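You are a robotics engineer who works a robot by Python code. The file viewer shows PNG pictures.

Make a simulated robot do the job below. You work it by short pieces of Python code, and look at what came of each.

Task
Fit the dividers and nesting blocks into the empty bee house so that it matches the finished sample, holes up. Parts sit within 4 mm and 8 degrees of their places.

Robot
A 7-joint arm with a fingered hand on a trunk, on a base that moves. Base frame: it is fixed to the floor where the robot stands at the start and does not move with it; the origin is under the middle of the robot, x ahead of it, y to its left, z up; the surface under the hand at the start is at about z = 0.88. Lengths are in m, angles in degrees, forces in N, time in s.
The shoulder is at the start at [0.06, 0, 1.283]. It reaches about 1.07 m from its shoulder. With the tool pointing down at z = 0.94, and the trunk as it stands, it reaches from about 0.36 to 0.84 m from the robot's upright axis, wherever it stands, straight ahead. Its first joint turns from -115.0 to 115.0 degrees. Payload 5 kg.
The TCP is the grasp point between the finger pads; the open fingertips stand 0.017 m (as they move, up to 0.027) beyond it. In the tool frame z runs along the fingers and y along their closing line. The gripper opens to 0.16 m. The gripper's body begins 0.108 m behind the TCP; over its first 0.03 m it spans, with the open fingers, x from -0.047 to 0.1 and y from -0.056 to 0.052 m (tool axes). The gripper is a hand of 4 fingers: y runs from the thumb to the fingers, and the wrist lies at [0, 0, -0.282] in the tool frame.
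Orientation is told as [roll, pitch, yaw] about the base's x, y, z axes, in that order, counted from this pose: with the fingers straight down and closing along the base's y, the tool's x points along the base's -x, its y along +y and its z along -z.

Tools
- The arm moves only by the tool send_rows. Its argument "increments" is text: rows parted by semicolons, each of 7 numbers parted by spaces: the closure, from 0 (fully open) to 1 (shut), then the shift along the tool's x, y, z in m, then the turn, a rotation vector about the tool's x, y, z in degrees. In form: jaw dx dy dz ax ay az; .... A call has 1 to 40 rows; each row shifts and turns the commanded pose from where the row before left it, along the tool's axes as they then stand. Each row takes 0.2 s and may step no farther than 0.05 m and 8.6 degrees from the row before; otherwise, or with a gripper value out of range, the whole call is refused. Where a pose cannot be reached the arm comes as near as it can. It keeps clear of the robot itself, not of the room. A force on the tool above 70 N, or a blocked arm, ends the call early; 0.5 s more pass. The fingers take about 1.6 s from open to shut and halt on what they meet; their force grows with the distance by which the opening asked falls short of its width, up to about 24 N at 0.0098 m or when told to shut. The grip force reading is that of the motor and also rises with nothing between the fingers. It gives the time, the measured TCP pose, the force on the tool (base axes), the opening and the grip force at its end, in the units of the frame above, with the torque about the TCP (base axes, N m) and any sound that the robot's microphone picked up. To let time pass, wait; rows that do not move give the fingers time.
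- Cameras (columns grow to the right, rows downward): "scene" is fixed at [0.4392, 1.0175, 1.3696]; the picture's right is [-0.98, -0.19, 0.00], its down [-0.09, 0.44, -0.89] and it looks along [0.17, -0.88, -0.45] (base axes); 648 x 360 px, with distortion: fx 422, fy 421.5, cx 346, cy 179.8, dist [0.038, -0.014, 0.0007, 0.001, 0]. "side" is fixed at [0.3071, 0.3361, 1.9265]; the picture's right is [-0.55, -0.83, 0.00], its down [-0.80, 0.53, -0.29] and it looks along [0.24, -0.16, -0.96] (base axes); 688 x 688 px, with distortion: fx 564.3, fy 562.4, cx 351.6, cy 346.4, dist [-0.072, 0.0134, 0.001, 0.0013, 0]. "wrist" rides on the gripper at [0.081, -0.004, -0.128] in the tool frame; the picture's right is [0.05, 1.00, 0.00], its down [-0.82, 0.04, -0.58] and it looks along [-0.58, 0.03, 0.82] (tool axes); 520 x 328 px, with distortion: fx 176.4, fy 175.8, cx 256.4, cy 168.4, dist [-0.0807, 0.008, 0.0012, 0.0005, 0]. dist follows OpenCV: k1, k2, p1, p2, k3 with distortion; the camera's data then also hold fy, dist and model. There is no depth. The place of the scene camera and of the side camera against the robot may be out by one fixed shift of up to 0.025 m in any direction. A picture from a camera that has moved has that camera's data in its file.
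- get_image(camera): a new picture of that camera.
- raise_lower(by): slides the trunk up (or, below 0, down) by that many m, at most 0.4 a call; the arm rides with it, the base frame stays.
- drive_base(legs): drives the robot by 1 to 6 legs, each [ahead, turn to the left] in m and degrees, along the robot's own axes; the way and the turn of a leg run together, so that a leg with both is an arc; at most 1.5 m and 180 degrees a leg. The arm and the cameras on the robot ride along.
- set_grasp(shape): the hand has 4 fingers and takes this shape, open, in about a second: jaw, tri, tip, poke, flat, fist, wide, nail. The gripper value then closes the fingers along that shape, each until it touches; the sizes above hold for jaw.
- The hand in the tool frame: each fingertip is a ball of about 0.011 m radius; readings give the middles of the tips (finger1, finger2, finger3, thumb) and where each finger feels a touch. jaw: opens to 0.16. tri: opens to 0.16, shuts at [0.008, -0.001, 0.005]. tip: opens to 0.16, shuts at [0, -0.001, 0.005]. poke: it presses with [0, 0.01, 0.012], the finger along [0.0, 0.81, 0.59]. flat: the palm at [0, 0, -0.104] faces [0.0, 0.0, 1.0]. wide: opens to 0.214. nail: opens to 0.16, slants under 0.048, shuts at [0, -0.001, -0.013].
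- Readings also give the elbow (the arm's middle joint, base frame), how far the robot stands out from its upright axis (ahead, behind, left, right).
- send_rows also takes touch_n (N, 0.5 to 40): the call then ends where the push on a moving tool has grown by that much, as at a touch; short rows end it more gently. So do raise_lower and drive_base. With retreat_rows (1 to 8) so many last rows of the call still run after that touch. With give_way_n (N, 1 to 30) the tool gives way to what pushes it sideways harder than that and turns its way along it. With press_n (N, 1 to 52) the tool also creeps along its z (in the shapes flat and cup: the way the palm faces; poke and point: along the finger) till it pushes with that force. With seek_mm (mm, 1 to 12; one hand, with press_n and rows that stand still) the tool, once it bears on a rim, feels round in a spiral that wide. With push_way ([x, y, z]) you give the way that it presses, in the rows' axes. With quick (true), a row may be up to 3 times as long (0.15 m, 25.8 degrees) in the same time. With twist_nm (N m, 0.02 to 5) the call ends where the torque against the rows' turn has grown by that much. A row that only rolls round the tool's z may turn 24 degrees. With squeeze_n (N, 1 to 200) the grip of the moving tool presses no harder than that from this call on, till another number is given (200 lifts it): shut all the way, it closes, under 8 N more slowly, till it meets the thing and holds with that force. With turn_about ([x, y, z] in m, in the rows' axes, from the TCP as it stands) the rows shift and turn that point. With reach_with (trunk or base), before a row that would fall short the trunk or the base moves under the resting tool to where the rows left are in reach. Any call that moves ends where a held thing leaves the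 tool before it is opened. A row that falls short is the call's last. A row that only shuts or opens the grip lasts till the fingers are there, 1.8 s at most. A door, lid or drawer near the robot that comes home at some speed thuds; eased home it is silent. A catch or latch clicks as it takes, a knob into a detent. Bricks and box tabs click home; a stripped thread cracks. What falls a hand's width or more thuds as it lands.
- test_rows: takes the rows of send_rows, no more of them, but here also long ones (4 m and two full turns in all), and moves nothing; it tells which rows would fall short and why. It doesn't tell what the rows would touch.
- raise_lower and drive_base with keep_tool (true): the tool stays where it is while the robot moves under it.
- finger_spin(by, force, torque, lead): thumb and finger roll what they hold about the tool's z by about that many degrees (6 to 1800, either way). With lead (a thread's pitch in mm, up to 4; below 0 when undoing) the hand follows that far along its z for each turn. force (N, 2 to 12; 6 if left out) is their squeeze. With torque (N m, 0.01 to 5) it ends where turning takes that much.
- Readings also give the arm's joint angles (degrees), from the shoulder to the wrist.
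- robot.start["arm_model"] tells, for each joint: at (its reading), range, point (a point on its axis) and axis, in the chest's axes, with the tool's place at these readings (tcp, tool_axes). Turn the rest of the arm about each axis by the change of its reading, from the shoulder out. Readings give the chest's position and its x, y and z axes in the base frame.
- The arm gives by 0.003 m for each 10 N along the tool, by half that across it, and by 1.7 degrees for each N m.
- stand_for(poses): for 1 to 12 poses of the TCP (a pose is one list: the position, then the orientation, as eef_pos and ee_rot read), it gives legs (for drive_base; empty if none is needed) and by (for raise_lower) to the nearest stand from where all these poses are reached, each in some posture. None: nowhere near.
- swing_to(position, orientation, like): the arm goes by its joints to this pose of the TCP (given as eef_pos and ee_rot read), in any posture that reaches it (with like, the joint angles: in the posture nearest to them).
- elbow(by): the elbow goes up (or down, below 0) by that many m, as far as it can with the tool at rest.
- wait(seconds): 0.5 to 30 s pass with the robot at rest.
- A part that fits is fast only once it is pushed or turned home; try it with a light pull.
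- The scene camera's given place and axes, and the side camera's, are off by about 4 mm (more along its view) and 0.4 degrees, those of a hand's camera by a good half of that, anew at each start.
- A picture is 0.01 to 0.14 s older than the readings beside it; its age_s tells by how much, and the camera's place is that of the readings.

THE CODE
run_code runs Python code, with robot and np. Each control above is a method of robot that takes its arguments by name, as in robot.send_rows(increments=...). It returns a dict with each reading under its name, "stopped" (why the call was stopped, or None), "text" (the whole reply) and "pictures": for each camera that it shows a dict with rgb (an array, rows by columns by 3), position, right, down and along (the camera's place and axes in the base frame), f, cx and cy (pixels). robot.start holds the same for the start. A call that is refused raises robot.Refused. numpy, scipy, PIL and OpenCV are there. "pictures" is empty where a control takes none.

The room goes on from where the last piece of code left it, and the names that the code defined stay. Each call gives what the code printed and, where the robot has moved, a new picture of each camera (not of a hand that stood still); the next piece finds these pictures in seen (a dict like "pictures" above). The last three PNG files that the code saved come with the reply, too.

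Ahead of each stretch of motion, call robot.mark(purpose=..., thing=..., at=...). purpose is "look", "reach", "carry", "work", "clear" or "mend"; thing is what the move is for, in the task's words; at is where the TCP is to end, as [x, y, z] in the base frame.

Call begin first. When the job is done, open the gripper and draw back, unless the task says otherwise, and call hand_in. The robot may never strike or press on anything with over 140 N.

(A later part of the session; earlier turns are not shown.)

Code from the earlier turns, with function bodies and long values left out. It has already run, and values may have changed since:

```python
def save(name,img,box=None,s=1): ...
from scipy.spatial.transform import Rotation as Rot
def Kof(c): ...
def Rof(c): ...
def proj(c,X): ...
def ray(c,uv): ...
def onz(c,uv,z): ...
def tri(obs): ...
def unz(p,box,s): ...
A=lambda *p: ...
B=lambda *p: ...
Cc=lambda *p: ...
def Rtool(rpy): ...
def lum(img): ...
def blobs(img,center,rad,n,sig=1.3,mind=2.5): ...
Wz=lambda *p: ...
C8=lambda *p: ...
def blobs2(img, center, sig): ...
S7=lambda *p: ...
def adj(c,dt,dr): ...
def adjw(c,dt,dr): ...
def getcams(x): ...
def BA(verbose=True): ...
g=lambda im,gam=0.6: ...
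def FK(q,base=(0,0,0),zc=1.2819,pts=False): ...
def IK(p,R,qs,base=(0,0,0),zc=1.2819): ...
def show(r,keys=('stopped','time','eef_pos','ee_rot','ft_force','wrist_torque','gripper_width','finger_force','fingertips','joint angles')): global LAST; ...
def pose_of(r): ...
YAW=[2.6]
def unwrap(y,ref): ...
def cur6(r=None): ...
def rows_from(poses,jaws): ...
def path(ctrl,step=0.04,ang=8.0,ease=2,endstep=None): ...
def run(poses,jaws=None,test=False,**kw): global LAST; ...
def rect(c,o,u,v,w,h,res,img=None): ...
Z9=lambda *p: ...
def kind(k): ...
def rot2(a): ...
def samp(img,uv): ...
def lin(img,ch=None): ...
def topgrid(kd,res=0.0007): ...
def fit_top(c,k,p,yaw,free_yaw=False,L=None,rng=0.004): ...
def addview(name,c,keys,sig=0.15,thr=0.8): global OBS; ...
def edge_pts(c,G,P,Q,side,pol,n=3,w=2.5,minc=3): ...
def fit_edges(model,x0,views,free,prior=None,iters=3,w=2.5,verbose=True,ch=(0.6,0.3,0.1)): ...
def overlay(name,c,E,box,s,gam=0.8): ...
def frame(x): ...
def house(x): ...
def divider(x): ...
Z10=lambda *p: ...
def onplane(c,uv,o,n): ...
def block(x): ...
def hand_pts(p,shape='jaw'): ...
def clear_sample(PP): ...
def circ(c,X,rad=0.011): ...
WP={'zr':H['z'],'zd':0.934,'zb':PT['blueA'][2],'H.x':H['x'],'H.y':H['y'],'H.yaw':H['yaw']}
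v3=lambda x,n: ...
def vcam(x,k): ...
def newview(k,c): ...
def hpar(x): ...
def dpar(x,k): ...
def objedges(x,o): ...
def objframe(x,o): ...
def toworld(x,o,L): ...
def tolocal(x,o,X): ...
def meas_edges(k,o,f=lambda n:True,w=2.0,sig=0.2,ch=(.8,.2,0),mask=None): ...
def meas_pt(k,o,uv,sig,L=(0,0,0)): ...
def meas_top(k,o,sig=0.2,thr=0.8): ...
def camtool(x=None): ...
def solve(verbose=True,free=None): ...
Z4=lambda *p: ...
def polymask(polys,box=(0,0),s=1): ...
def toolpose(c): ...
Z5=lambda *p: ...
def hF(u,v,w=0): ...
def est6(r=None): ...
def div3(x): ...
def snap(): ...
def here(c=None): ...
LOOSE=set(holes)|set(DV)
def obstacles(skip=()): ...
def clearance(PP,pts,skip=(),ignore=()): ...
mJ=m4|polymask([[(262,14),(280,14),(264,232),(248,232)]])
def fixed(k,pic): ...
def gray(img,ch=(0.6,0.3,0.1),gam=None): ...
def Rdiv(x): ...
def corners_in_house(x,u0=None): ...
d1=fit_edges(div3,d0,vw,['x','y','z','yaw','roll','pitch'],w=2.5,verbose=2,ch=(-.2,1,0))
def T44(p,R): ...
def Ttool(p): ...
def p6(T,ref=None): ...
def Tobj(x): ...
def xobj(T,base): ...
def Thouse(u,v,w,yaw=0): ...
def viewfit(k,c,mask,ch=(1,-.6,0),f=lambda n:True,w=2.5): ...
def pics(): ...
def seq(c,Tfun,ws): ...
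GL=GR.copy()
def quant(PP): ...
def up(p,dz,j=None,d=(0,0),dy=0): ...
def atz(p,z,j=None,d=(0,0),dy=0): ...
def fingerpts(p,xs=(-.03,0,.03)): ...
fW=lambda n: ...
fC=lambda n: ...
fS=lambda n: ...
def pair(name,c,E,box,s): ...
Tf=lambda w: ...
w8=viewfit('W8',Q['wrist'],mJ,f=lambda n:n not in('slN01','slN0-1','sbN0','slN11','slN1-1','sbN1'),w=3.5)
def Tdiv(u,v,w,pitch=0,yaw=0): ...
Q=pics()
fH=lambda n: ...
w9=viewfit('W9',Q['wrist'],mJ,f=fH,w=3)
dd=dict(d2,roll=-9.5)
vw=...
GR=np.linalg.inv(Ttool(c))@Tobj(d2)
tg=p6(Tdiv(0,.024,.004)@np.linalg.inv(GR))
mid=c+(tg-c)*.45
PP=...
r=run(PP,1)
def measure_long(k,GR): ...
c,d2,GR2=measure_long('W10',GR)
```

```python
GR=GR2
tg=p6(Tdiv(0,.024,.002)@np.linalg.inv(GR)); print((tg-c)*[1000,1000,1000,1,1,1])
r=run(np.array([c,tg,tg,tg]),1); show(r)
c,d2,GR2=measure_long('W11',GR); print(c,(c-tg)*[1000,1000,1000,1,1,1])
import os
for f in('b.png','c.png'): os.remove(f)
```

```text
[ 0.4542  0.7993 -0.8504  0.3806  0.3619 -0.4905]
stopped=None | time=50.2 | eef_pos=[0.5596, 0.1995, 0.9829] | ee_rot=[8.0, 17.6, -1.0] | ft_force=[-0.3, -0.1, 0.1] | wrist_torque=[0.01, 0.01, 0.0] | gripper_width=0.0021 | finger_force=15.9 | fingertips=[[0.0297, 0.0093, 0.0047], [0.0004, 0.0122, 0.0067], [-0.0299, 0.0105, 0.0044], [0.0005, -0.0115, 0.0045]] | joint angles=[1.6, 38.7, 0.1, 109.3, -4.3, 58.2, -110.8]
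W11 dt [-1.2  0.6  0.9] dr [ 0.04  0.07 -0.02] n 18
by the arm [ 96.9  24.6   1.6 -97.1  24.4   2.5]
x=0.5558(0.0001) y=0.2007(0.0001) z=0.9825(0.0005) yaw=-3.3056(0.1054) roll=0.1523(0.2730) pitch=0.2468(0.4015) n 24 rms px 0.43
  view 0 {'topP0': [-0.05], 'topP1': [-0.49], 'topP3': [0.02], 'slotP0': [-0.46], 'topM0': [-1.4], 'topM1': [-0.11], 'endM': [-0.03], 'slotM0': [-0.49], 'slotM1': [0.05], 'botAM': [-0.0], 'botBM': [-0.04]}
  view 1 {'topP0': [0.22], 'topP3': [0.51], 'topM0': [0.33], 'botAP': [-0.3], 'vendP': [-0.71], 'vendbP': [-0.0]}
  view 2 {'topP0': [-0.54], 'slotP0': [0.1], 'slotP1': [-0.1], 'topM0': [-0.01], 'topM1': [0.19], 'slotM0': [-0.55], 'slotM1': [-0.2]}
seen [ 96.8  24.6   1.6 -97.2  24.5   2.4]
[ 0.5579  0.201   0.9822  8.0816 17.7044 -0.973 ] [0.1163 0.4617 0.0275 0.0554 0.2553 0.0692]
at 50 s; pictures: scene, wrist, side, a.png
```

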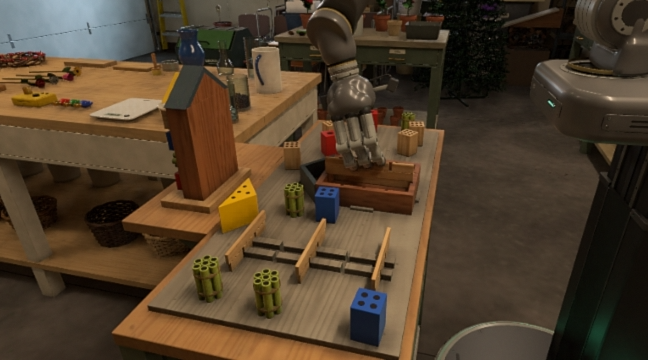

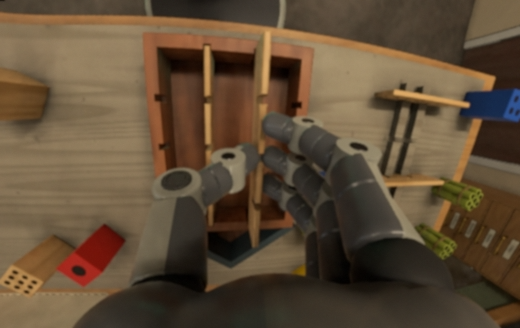

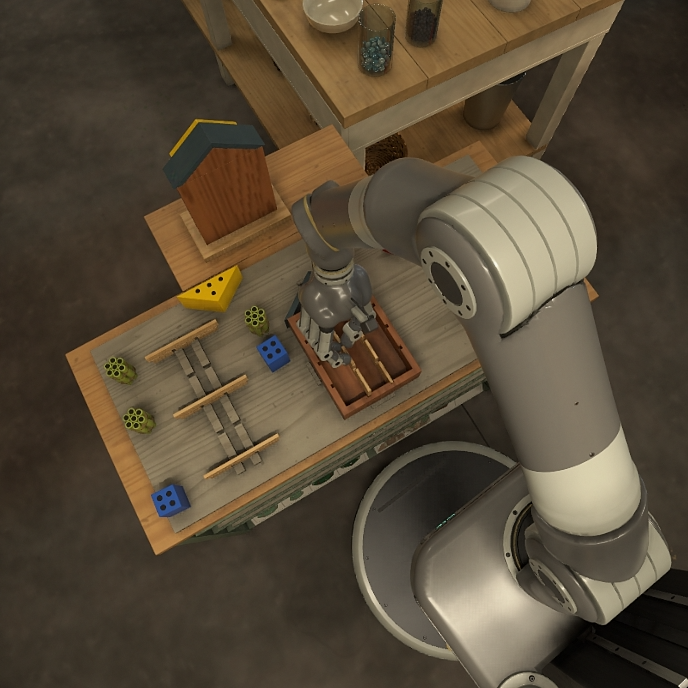

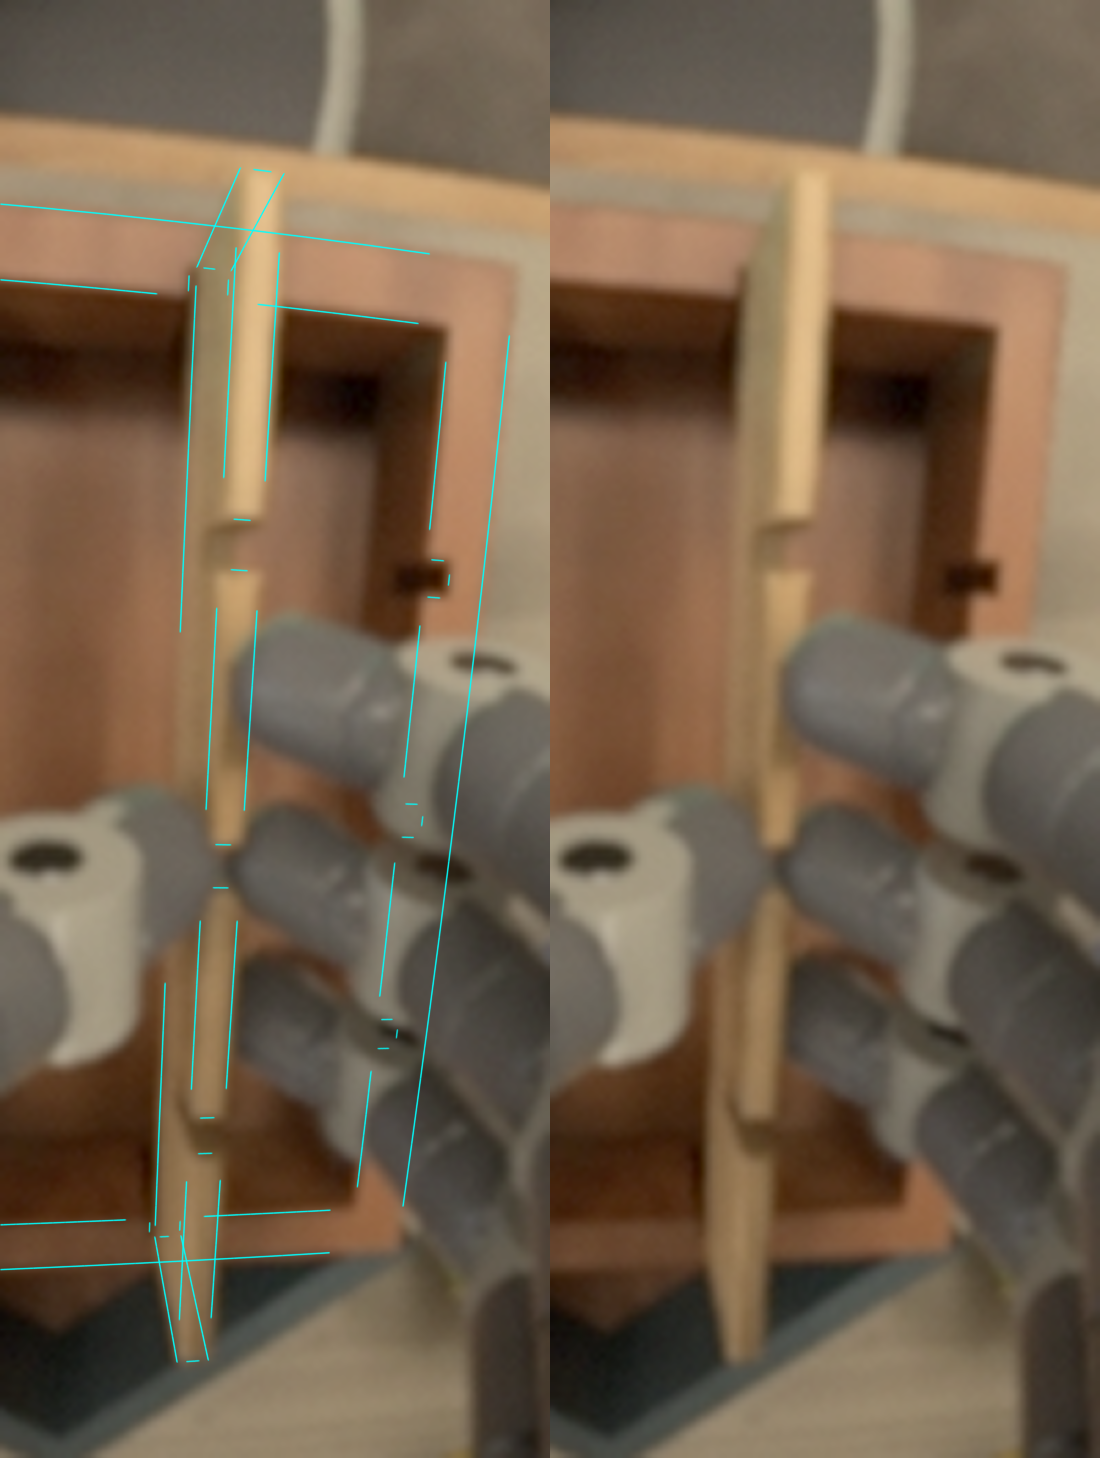

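```python
GR=GR2
Tf=lambda w,v=.024: p6(Tdiv(0,v,w)@np.linalg.inv(GR))
PP=np.array([c]+[Tf(w) for w in (.0014,.0007,0,-.001,-.002,-.003,-.004)]); tg=PP[-1]
r=run(PP,1,touch_n=3); show(r)
c,d2,GR2=measure_long('W12',GR); print(c,(c-tg)*[1000,1000,1000,1,1,1])
os.remove('c.png')
```

```text
stopped=None | time=52.1 | eef_pos=[0.5572, 0.1989, 0.978] | ee_rot=[8.0, 17.4, -1.0] | ft_force=[1.7, -0.3, -0.8] | wrist_torque=[-0.01, -0.01, 0.02] | gripper_width=0.0018 | finger_force=16.2 | fingertips=[[0.0295, 0.0109, 0.0051], [0.0004, 0.0122, 0.0067], [-0.0299, 0.0105, 0.0044], [0.0005, -0.0115, 0.0045]] | joint angles=[1.6, 39.2, 0.2, 109.5, -4.0, 57.3, -110.6]
W12 dt [-1.   1.4  0.1] dr [0.07 0.07 0.02] n 17
by the arm [ 95.9  24.9  -3.5 -98.1  24.7  -2.7]
x=0.5550(0.0001) y=0.2010(0.0001) z=0.9775(0.0005) yaw=-3.4872(0.1043) roll=-0.5891(0.2711) pitch=-0.3151(0.3834) n 24 rms px 0.45
  view 0 {'topP0': [0.05], 'topP1': [-0.55], 'topP3': [0.04], 'slotP0': [-0.15], 'topM0': [-1.3], 'topM1': [-0.05], 'endM': [-0.15], 'slotM0': [-0.7], 'slotM1': [0.0], 'botAM': [-0.01], 'botBM': [-0.03]}
  view 1 {'topP0': [0.15], 'topP3': [0.83], 'topM0': [0.65], 'botAP': [-0.27], 'vendP': [-0.45], 'vendbP': [0.1]}
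  view 2 {'topP0': [-0.65], 'slotP0': [0.05], 'slotP1': [-0.55], 'topM0': [0.1], 'topM1': [0.2], 'slotM0': [-0.4], 'slotM1': [-0.25]}
seen [ 96.4  24.   -2.5 -97.6  24.5  -3.5]
[ 0.5569  0.2013  0.9771  8.0712 17.6802 -0.9283] [-0.9523  0.7517  0.885   0.1597  0.2162  0.1245]
at 52 s; pictures: scene, wrist, side, a.png, b.png
```

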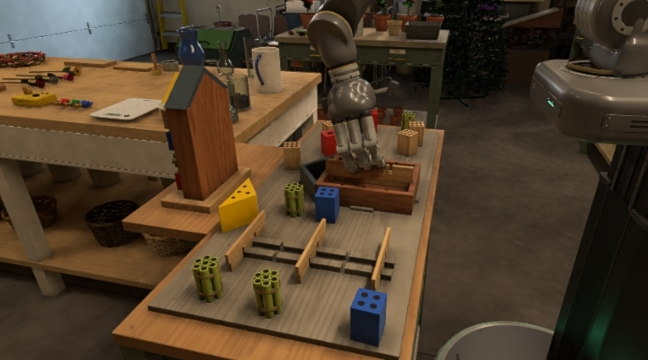

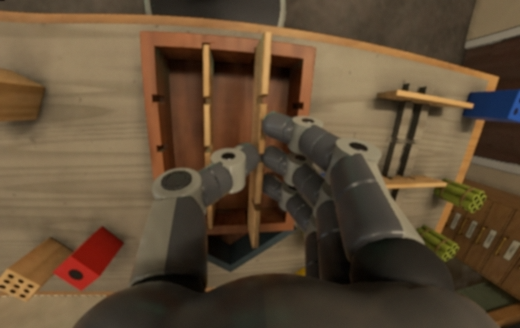

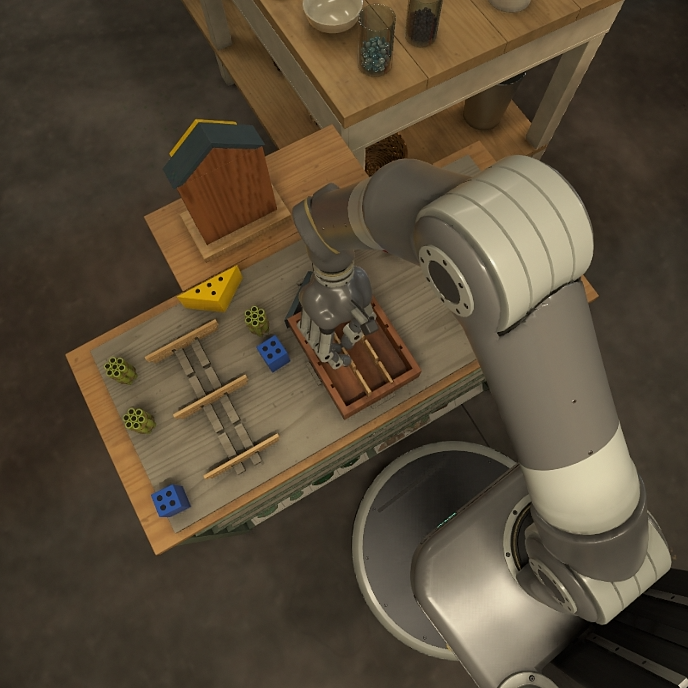

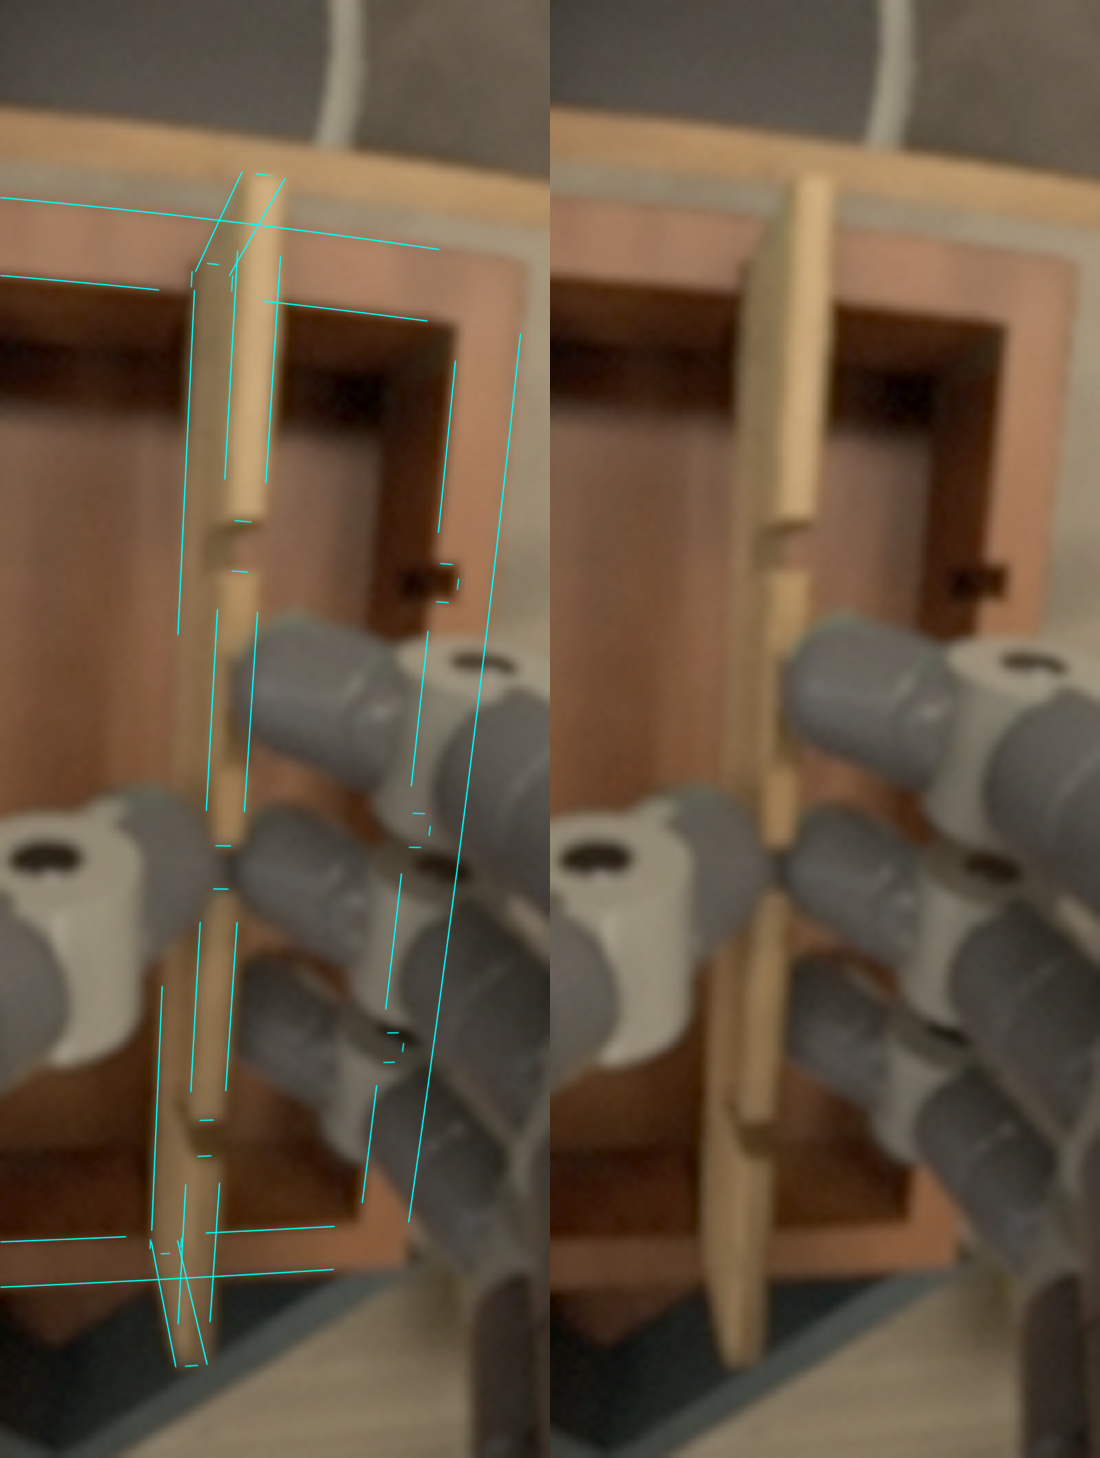

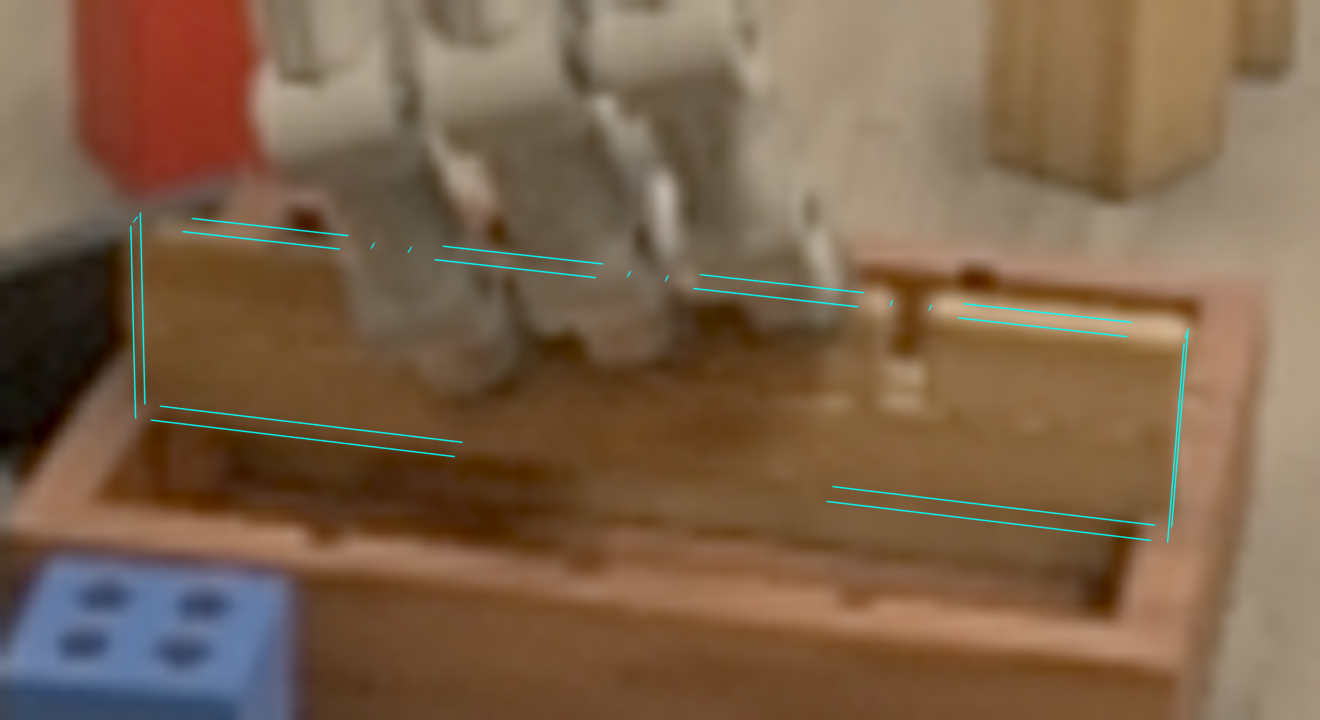

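```python
GR=GR2
robot.mark(purpose='carry',thing='second long divider',at=list(Tf(-.04)[:3]))
PP=np.array([c]+[p6(Tdiv(0,.024,w)@np.linalg.inv(GR)) for w in np.r_[-.0045,-.007,np.arange(-.011,-.036,-.004),-.0375,-.039,-.040,-.041,-.042,-.043]]); tg=PP[-1]
r=run(PP,1,touch_n=5); show(r); print(r.get('touch'))
c,d2,GR2=measure_long('W13',GR); print(c)
os.remove('c.png')
```

```text
stopped=stopped in row 14: the force on the tool changed by as much as was asked; the commanded pose now lies on the row's line, as far along as the tool got | time=55.5 | eef_pos=[0.5586, 0.1988, 0.94] | ee_rot=[8.6, 17.7, -0.8] | ft_force=[-0.6, 1.2, 0.8] | wrist_torque=[-0.01, 0.08, -0.07] | gripper_width=0.0014 | finger_force=16.3 | fingertips=[[0.0295, 0.0109, 0.0051], [0.0004, 0.0122, 0.0067], [-0.0303, 0.011, 0.0053], [-0.0004, -0.0114, 0.004]] | joint angles=[2.6, 44.0, 1.0, 108.2, -2.5, 53.5, -110.6]
[[0.0292, 0.0047, 0.0103], [0.0013, 0.0037, 0.0052], [-0.0301, 0.0028, 0.0048], [-0.0022, -0.0014, 0.005]]
W13 dt [-0.7  0.7  0.7] dr [ 0.05  0.2  -0.03] n 21
by the arm [ 97.3  23.  -40.3 -96.7  23.8 -40.6]
x=0.5560(0.0001) y=0.2001(0.0001) z=0.9399(0.0004) yaw=-3.4864(0.1095) roll=0.1832(0.2939) pitch=0.1710(0.3031) n 23 rms px 0.52
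  view 0 {'topP0': [-0.29], 'topP1': [-0.38], 'topP3': [0.09], 'slotP0': [-0.12], 'topM0': [-1.22], 'topM1': [-0.12], 'endM': [-0.06], 'slotM0': [-0.73], 'slotM1': [-0.01], 'botAM': [0.06], 'botBM': [-0.04]}
  view 1 {'topP0': [0.25], 'topP3': [-0.19], 'topM0': [0.41], 'botAP': [1.16], 'vendP': [1.29]}
  view 2 {'topP0': [-0.4], 'slotP0': [-0.25], 'slotP1': [-0.68], 'topM0': [-0.15], 'topM1': [-0.03], 'slotM0': [-0.15], 'slotM1': [0.02]}
seen [ 97.1  23.7 -40.9 -96.9  24.2 -40.3]
[ 0.5579  0.2     0.9397  8.5524 17.8808 -0.8697]
at 55 s; pictures: scene, wrist, side, a.png, b.png
```

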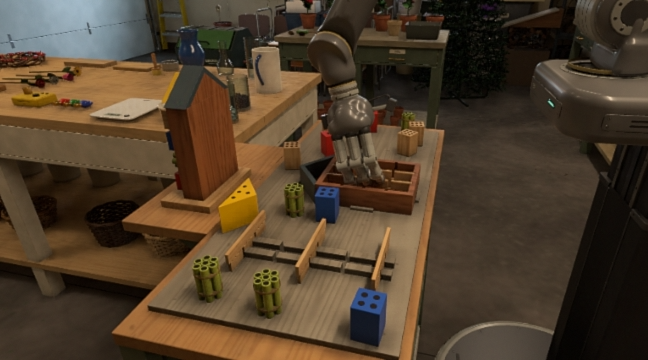

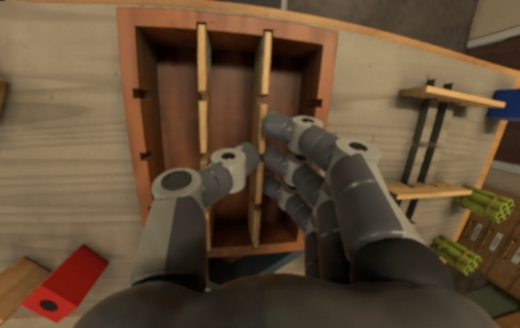

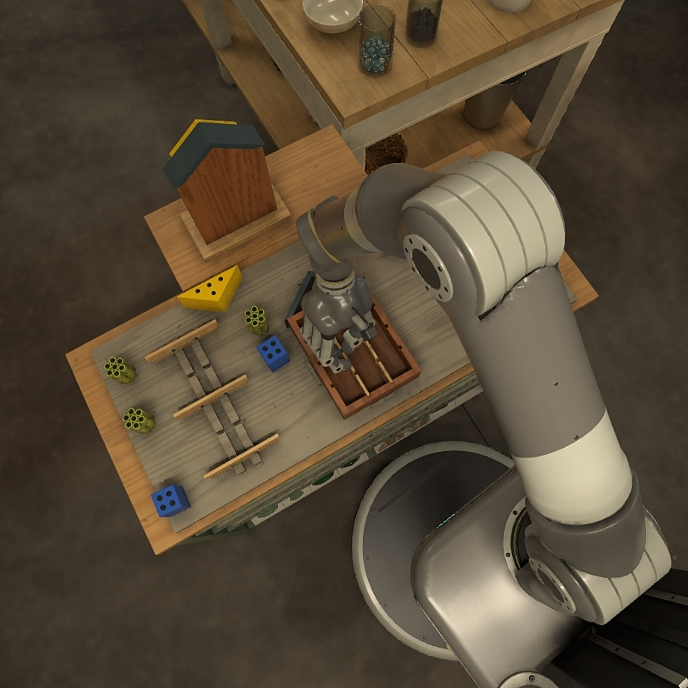

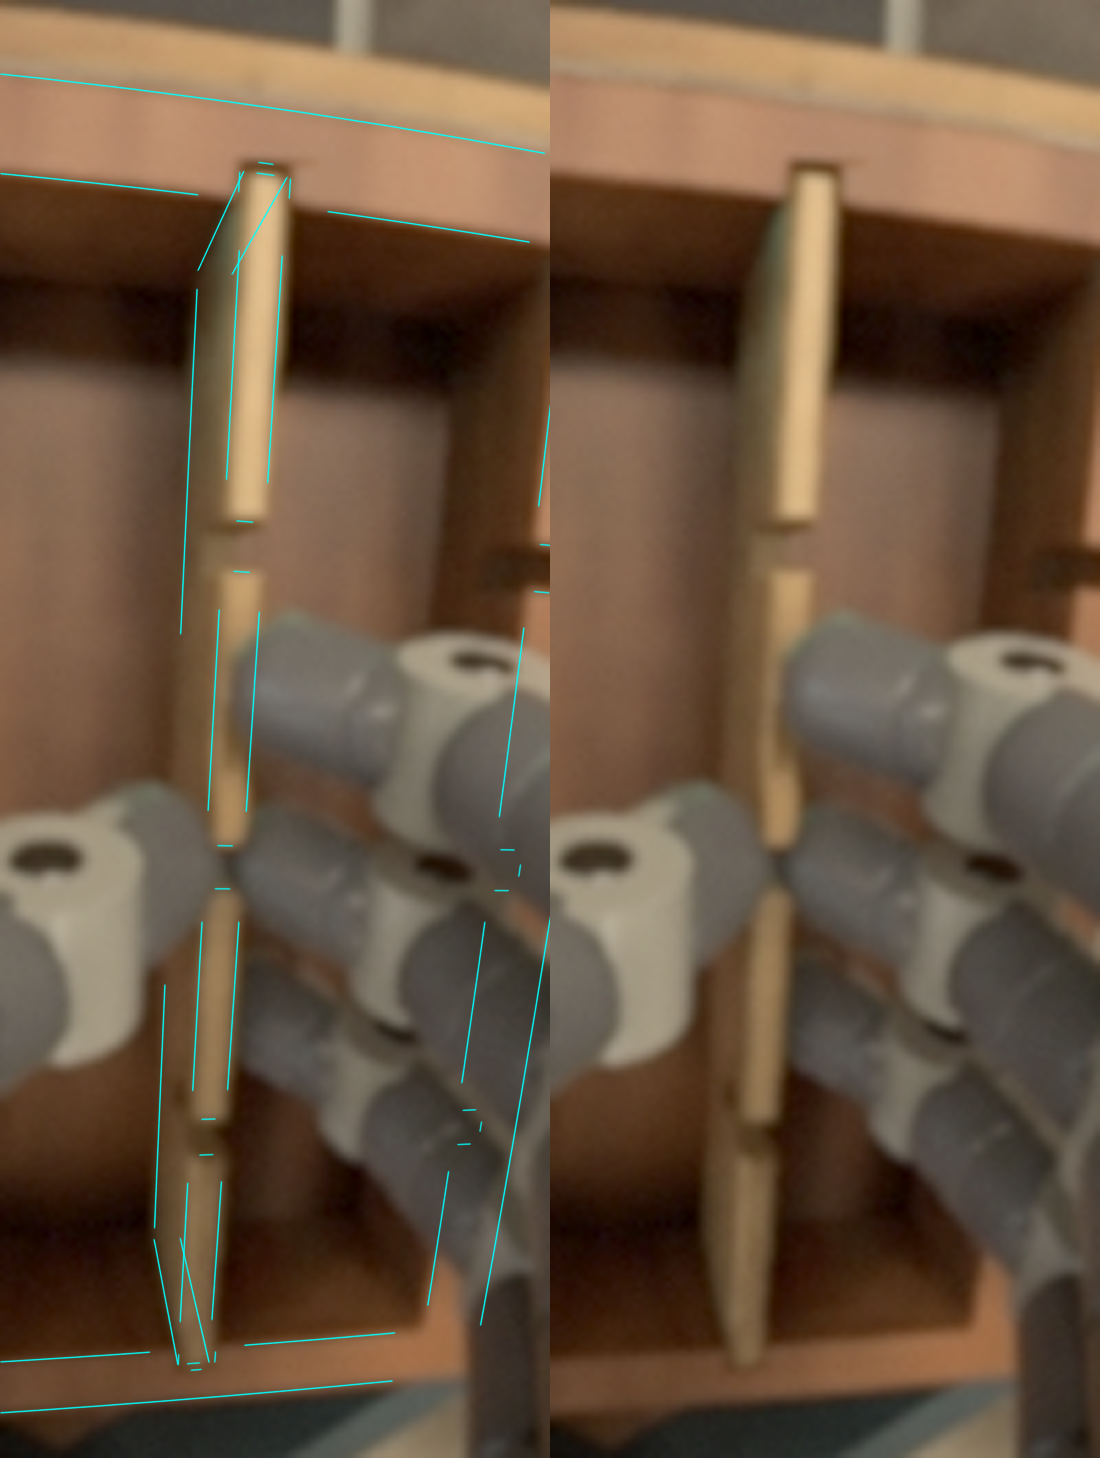

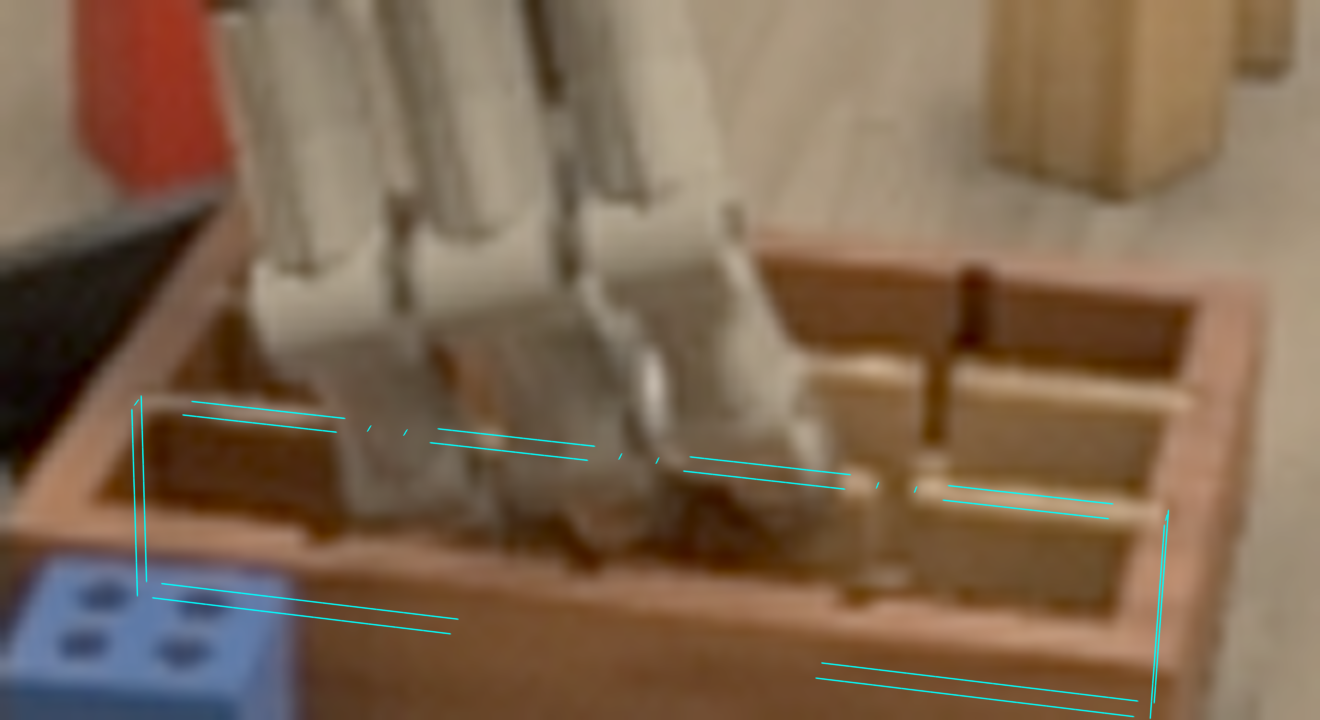

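```python
d=dpar(WP,'s2'); yw=d['yaw']-180
tg=np.array([d['x'],d['y']-.02,1.015,3.0,0,yw])
tg=np.r_[tg[:3],p6(T44([0,0,0],Rdiv(dict(d,yaw=yw))@np.linalg.inv(GL[:3,:3])),-90)[3:]]; print(tg)
robot.mark(purpose='clear',thing='second long divider',at=list(up(c,.03)[:3]))
r=run(np.array([up(c,0,1),up(c,0,.91),up(c,0,.91)])); show(r,('stopped','gripper_width','ft_force'))
PP=path([up(c,0,.91),up(c,.035,.91),np.r_[c[0]+.005,c[1]+.03,1.025,6,10,-15,.91],np.r_[tg[0]-.01,tg[1]-.06,1.03,tg[3],1,yw+12,.91],np.r_[tg,.91]],step=.035)
print(len(PP),clearance(PP[3:],fingerpts))
robot.mark(purpose='reach',thing='short divider',at=[d['x'],d['y'],.929])
r=run(PP); show(r,('stopped','eef_pos','ee_rot'))
r=robot.set_grasp(shape='tip'); show(r); CMD=tg.copy()
```

```text
[  0.6191   0.4233   1.015    3.45     0.     -93.1461]
stopped=None | gripper_width=0.0139 | ft_force=[0.3, -0.1, -0.6]
16 [('house', 36.4, 0.0), ('blueB', 52.1, 8.75), ('s2', 66.0, 12.0), ('gr3', 71.4, 6.0)]
stopped=None | eef_pos=[0.6197, 0.4222, 1.0178] | ee_rot=[3.8, -0.3, -93.2]
stopped=None | time=61.2 | eef_pos=[0.6196, 0.4223, 1.0178] | ee_rot=[3.8, -0.3, -92.9] | ft_force=[0.4, -0.3, -0.2] | wrist_torque=[0.01, 0.05, 0.01] | gripper_width=0.1594 | finger_force=0.1 | fingertips=[[0.0296, 0.1215, -0.0106], [0.0, 0.0894, 0.0074], [-0.0297, 0.1146, -0.0069], [0.0007, -0.0889, 0.0058]] | joint angles=[-48.1, 39.6, -26.4, 102.7, 10.6, 46.4, 3.8]
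at 61 s; pictures: scene, wrist, side
```

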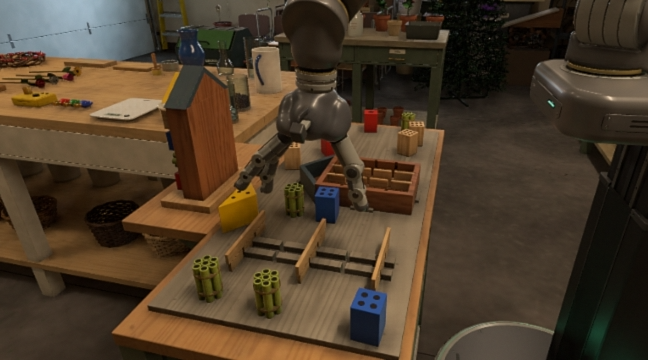

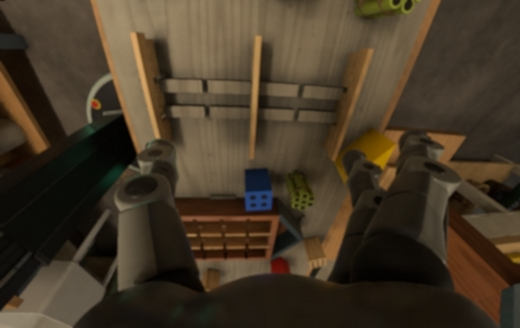

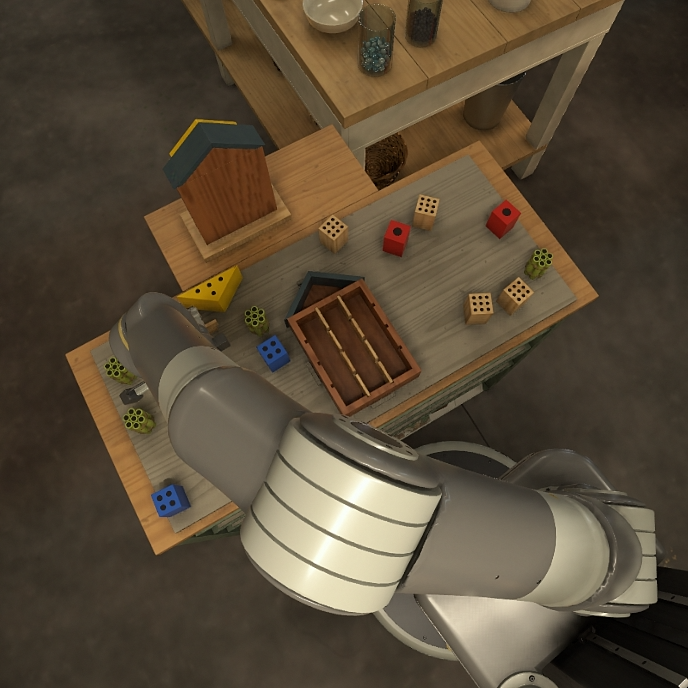

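```python
W14=seen['wrist']; newview('W14',W14)
mO=polymask([[(122,328),(115,195),(140,150),(160,138),(178,150),(178,190),(205,290)],[(342,155),(352,148),(385,165),(402,140),(425,130),(447,150),(462,180),(445,260),(470,328),(322,328),(330,265),(350,190)],[(70,328),(110,295),(250,274),(400,285),(470,328)]])
for it in range(2):
    for k in ['s1','s2','s3']: meas_edges('W14',k,mask=mO,w=2.5 if it==0 else 1.5,sig=0.3)
    meas_edges('W14','H',lambda n:n[:3] in('inL','inR','inF','out') and n!='outR',mask=mO,w=2.5 if it==0 else 1.5,sig=0.4,ch=(1,-.6,0))
    print(meas_top('W14','blueB'),meas_top('W14','gr3',0.3))
    solve(it==1,free=[k for k in WP if k.startswith('W14')] if it==0 else None)
c=toolpose(vcam(WP,'W14')); c[5]=unwrap(c[5],YAW[0]); print(c,CMD)
for k in['s1','s2','s3']: print(k,{a:round(float(b),4) for a,b in dpar(WP,k).items()})
def tippts(p):
    return fingerpts(p,(0,))+[[x,y,z] for x in(-.041,-.03,-.019,.019,.03,.041) for y,z in((.123,0.0),(.134,-.01),(.105,-.012),(.085,-.035))]
GS=GL.copy(); GS[2,3]=-.003
d=dpar(WP,'s3'); d['yaw']-=180
tg=p6(Tobj(d)@np.linalg.inv(GS),-90); print(tg)
PP=quant(path([up(c,0,0),atz(c,1.015,.45,(tg[:2]-c[:2])*.7),up(tg,.05,.84),up(tg,.02,.86),up(tg,0,.86)],step=.02))
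print(PP.round(3)); print(clearance(PP,tippts,skip=['s3']))
```

```text
(array([0.3, 1. ]), np.float64(0.98)) (array([0.5, 1.1]), np.float64(0.88))
(array([-0. ,  0.1]), np.float64(0.98)) (array([0.1, 0.4]), np.float64(0.88))
cost 214.6 679
{'zr': (0.939, 0.0007), 'zd': (0.9312, 0.0007), 'zb': (0.9535, 0.0007), 'H.x': (0.555, 0.0003), 'H.y': (0.1761, 0.0003), 'H.yaw': (-3.3503, 0.0741)}
sh [ 0.1  8.8 -5.1] St [-1.7 -0.6  2.8] Ct [ 1.7  1.2 -3.3] Mt [-4.  -0.2 -0.5] W0_t [ 0.3 -0.3  0.2] W1_t [-0.5 -0.   0.4] W3_t [-0.1 -0.7 -0.1] W4_t [ 0.4 -0.3 -0.3] W5_t [-0.1 -0.3  0.3] W6_t [ 0.4  0.5 -0. ] W7_t [-0.1 -0.5 -0.1] W8_t [-0.1  0.5 -0.3] W9_t [ 0.6 -0.2  0. ] W10_t [ 0.1 -0.  -0.2] W11_t [-0.7  0.   0.8] W12_t [-0.5  0.8 -0.1] W13_t [-0.3  0.   0.5] W14_t [ 0.  -0.6 -0.2] Sr [ 0.06  0.07 -0.06] Cr [ 0.3  -0.12  0.15] Mr [ 0.12  0.28 -0.07] W0_r [-0.04 -0.11 -0.03] W1_r [0.03 0.   0.04] W3_r [-0.   -0.01  0.  ] W4_r [ 0.01 -0.06  0.01] W5_r [-0.05 -0.03  0.02] W6_r [ 0.02 -0.04  0.01] W7_r [-0.03 -0.01 -0.04] W8_r [ 0.05  0.01 -0.01] W9_r [-0.   -0.03  0.02] W10_r [0.01 0.02 0.03] W11_r [ 0.01  0.05 -0.01] W12_r [0.05 0.04 0.02] W13_r [ 0.02  0.13 -0.03] W14_r [-0.05  0.07  0.02] 
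rms px {'C': 0.13, 'W0': 0.26, 'S': 0.12, 'W1': 0.19, 'W3': 0.37, 'W4': 0.49, 'W5': 0.29, 'W6': 0.26, 'W7': 0.21, 'W8': 0.29, 'W9': 0.3, 'W10': 0.34, 'W11': 0.27, 'W12': 0.25, 'W13': 0.49, 'W14': 0.26}
[  0.6199   0.4228   1.017    3.6731  -0.2593 -92.9945] [  0.6191   0.4233   1.015    3.45     0.     -93.1461]
s1 {'x': 0.4958, 'y': 0.45, 'z': 0.9312, 'yaw': 86.6379, 'l': 0.073, 't': 0.006, 'w': 0.007}
s2 {'x': 0.6197, 'y': 0.4431, 'z': 0.9312, 'yaw': 86.8105, 'l': 0.073, 't': 0.006, 'w': 0.007}
s3 {'x': 0.7436, 'y': 0.436, 'z': 0.9312, 'yaw': 86.5162, 'l': 0.073, 't': 0.006, 'w': 0.007}
[  0.7442   0.4359   0.9282   3.45     0.     -93.4838]
[[  0.62    0.423   1.017   3.673  -0.259 -92.994   0.   ]
 [  0.626   0.423   1.017   3.673  -0.259 -92.995   0.032]
 [  0.638   0.425   1.016   3.672  -0.258 -92.997   0.096]
 [  0.656   0.427   1.015   3.667  -0.252 -93.008   0.194]
 [  0.675   0.429   1.013   3.658  -0.242 -93.028   0.297]
 [  0.693   0.431   1.01    3.642  -0.223 -93.063   0.404]
 [  0.71    0.432   1.005   3.614  -0.191 -93.124   0.52 ]
 [  0.726   0.434   0.996   3.559  -0.127 -93.245   0.65 ]
 [  0.738   0.435   0.982   3.489  -0.045 -93.399   0.774]
 [  0.744   0.436   0.965   3.45   -0.    -93.483   0.86 ]
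 [  0.744   0.436   0.947   3.45    0.    -93.484   0.86 ]
 [  0.744   0.436   0.934   3.45    0.    -93.484   0.86 ]
 [  0.744   0.436   0.928   3.45    0.    -93.484   0.86 ]]
[('yel', 20.1, 12.0), ('s2', 59.2, 4.75), ('s1', 69.6, 0.0), ('sample', 84.1, 10.0)]
at 61 s; pictures: none, as the robot has not moved
```

```python
robot.mark(purpose='reach',thing='short divider',at=list(tg[:3]))
r=run(np.r_[PP,[up(tg,0,1)],[up(tg,0,1)]],squeeze_n=18); show(r); print(r.get('touch'))
def Tsd(u,v,w,pitch=0): return Tdiv(u,v,w,pitch,yaw=-90)
def carry_short(k,u,c):
    tg=p6(Tsd(u,0,.005)@np.linalg.inv(GS),-90)
    dv=(tg[:2]-c[:2])/np.linalg.norm(tg[:2]-c[:2])
    PP=path([c,atz(c,.985),atz(c,1.03,d=dv*.02),atz(tg,1.04,d=-dv*.025),up(tg,.022),tg],step=0.035)
    PP=np.r_[PP,[tg]]
    print(len(PP),clearance(PP,[[x,0,0.038] for x in np.linspace(-.073,.073,11)],skip=[k]))
    robot.mark(purpose='carry',thing='short divider',at=list(up(tg,-.045)[:3]))
    r=run(PP,1); LOOSE.discard(k); show(r); print(r.get('touch')); return tg
if r['finger_force']>10 and len(r.get('touch') or [])>=2:
    tg=carry_short('s3',.048,tg)
    Q=pics(); print(tg,here(Q['wrist']))
    dS=dict(d1,l=.073); w=adjw(Q['wrist'],v3(WP,'Mt'),v3(WP,'Mr')); dd=xobj(Ttool(here(Q['wrist']))@GS,dS)
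    E=list(objedges(WP,'H').values())+list(div3(dd).values())
    overlay('a.png',w,E,(120,0,440,280),4,.7)
    pair('b.png',fixed('C',Q['scene']),div3(dd),(315,135,380,205),9)
```

```text
stopped=None | time=66.1 | eef_pos=[0.7453, 0.434, 0.929] | ee_rot=[3.8, 0.3, -93.5] | ft_force=[2.3, 0.1, -0.2] | wrist_torque=[-0.03, -0.04, 0.03] | gripper_width=0.0042 | finger_force=17.7 | fingertips=[[0.0293, 0.1058, -0.0002], [0.0004, 0.0064, 0.0058], [-0.0306, 0.1041, 0.0008], [-0.0004, -0.0164, 0.0032]] | joint angles=[-36.8, 61.1, -22.9, 75.0, 11.9, 52.9, -0.2]
[None, [-0.0005, 0.0002, 0.0071], None, [0.0006, -0.0059, 0.0025]]
16 [('house', 4.1, 14.0), ('yel', 22.9, 0.0), ('gr1', 30.6, 0.0), ('gr3', 34.7, 4.75)]
stopped=None | time=70.0 | eef_pos=[0.6009, 0.1735, 0.9783] | ee_rot=[3.5, 0.3, -93.5] | ft_force=[-0.1, -0.2, -0.1] | wrist_torque=[0.02, 0.03, 0.0] | gripper_width=0.0036 | finger_force=18.1 | fingertips=[[0.0298, 0.0937, 0.0049], [0.0004, 0.0064, 0.0058], [-0.03, 0.0962, 0.0034], [-0.0004, -0.0164, 0.0032]] | joint angles=[-19.8, 34.5, -22.2, 119.9, 20.0, 31.0, -25.1]
[None, [0.0001, 0.0, 0.0052], None, [0.0002, -0.0059, 0.0034]]
[  0.6035   0.1733   0.981    3.45     0.     -93.3503] [  0.603    0.1749   0.977    3.4866   0.3773 -93.5545]
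at 70 s; pictures: scene, wrist, side, a.png, b.png
```

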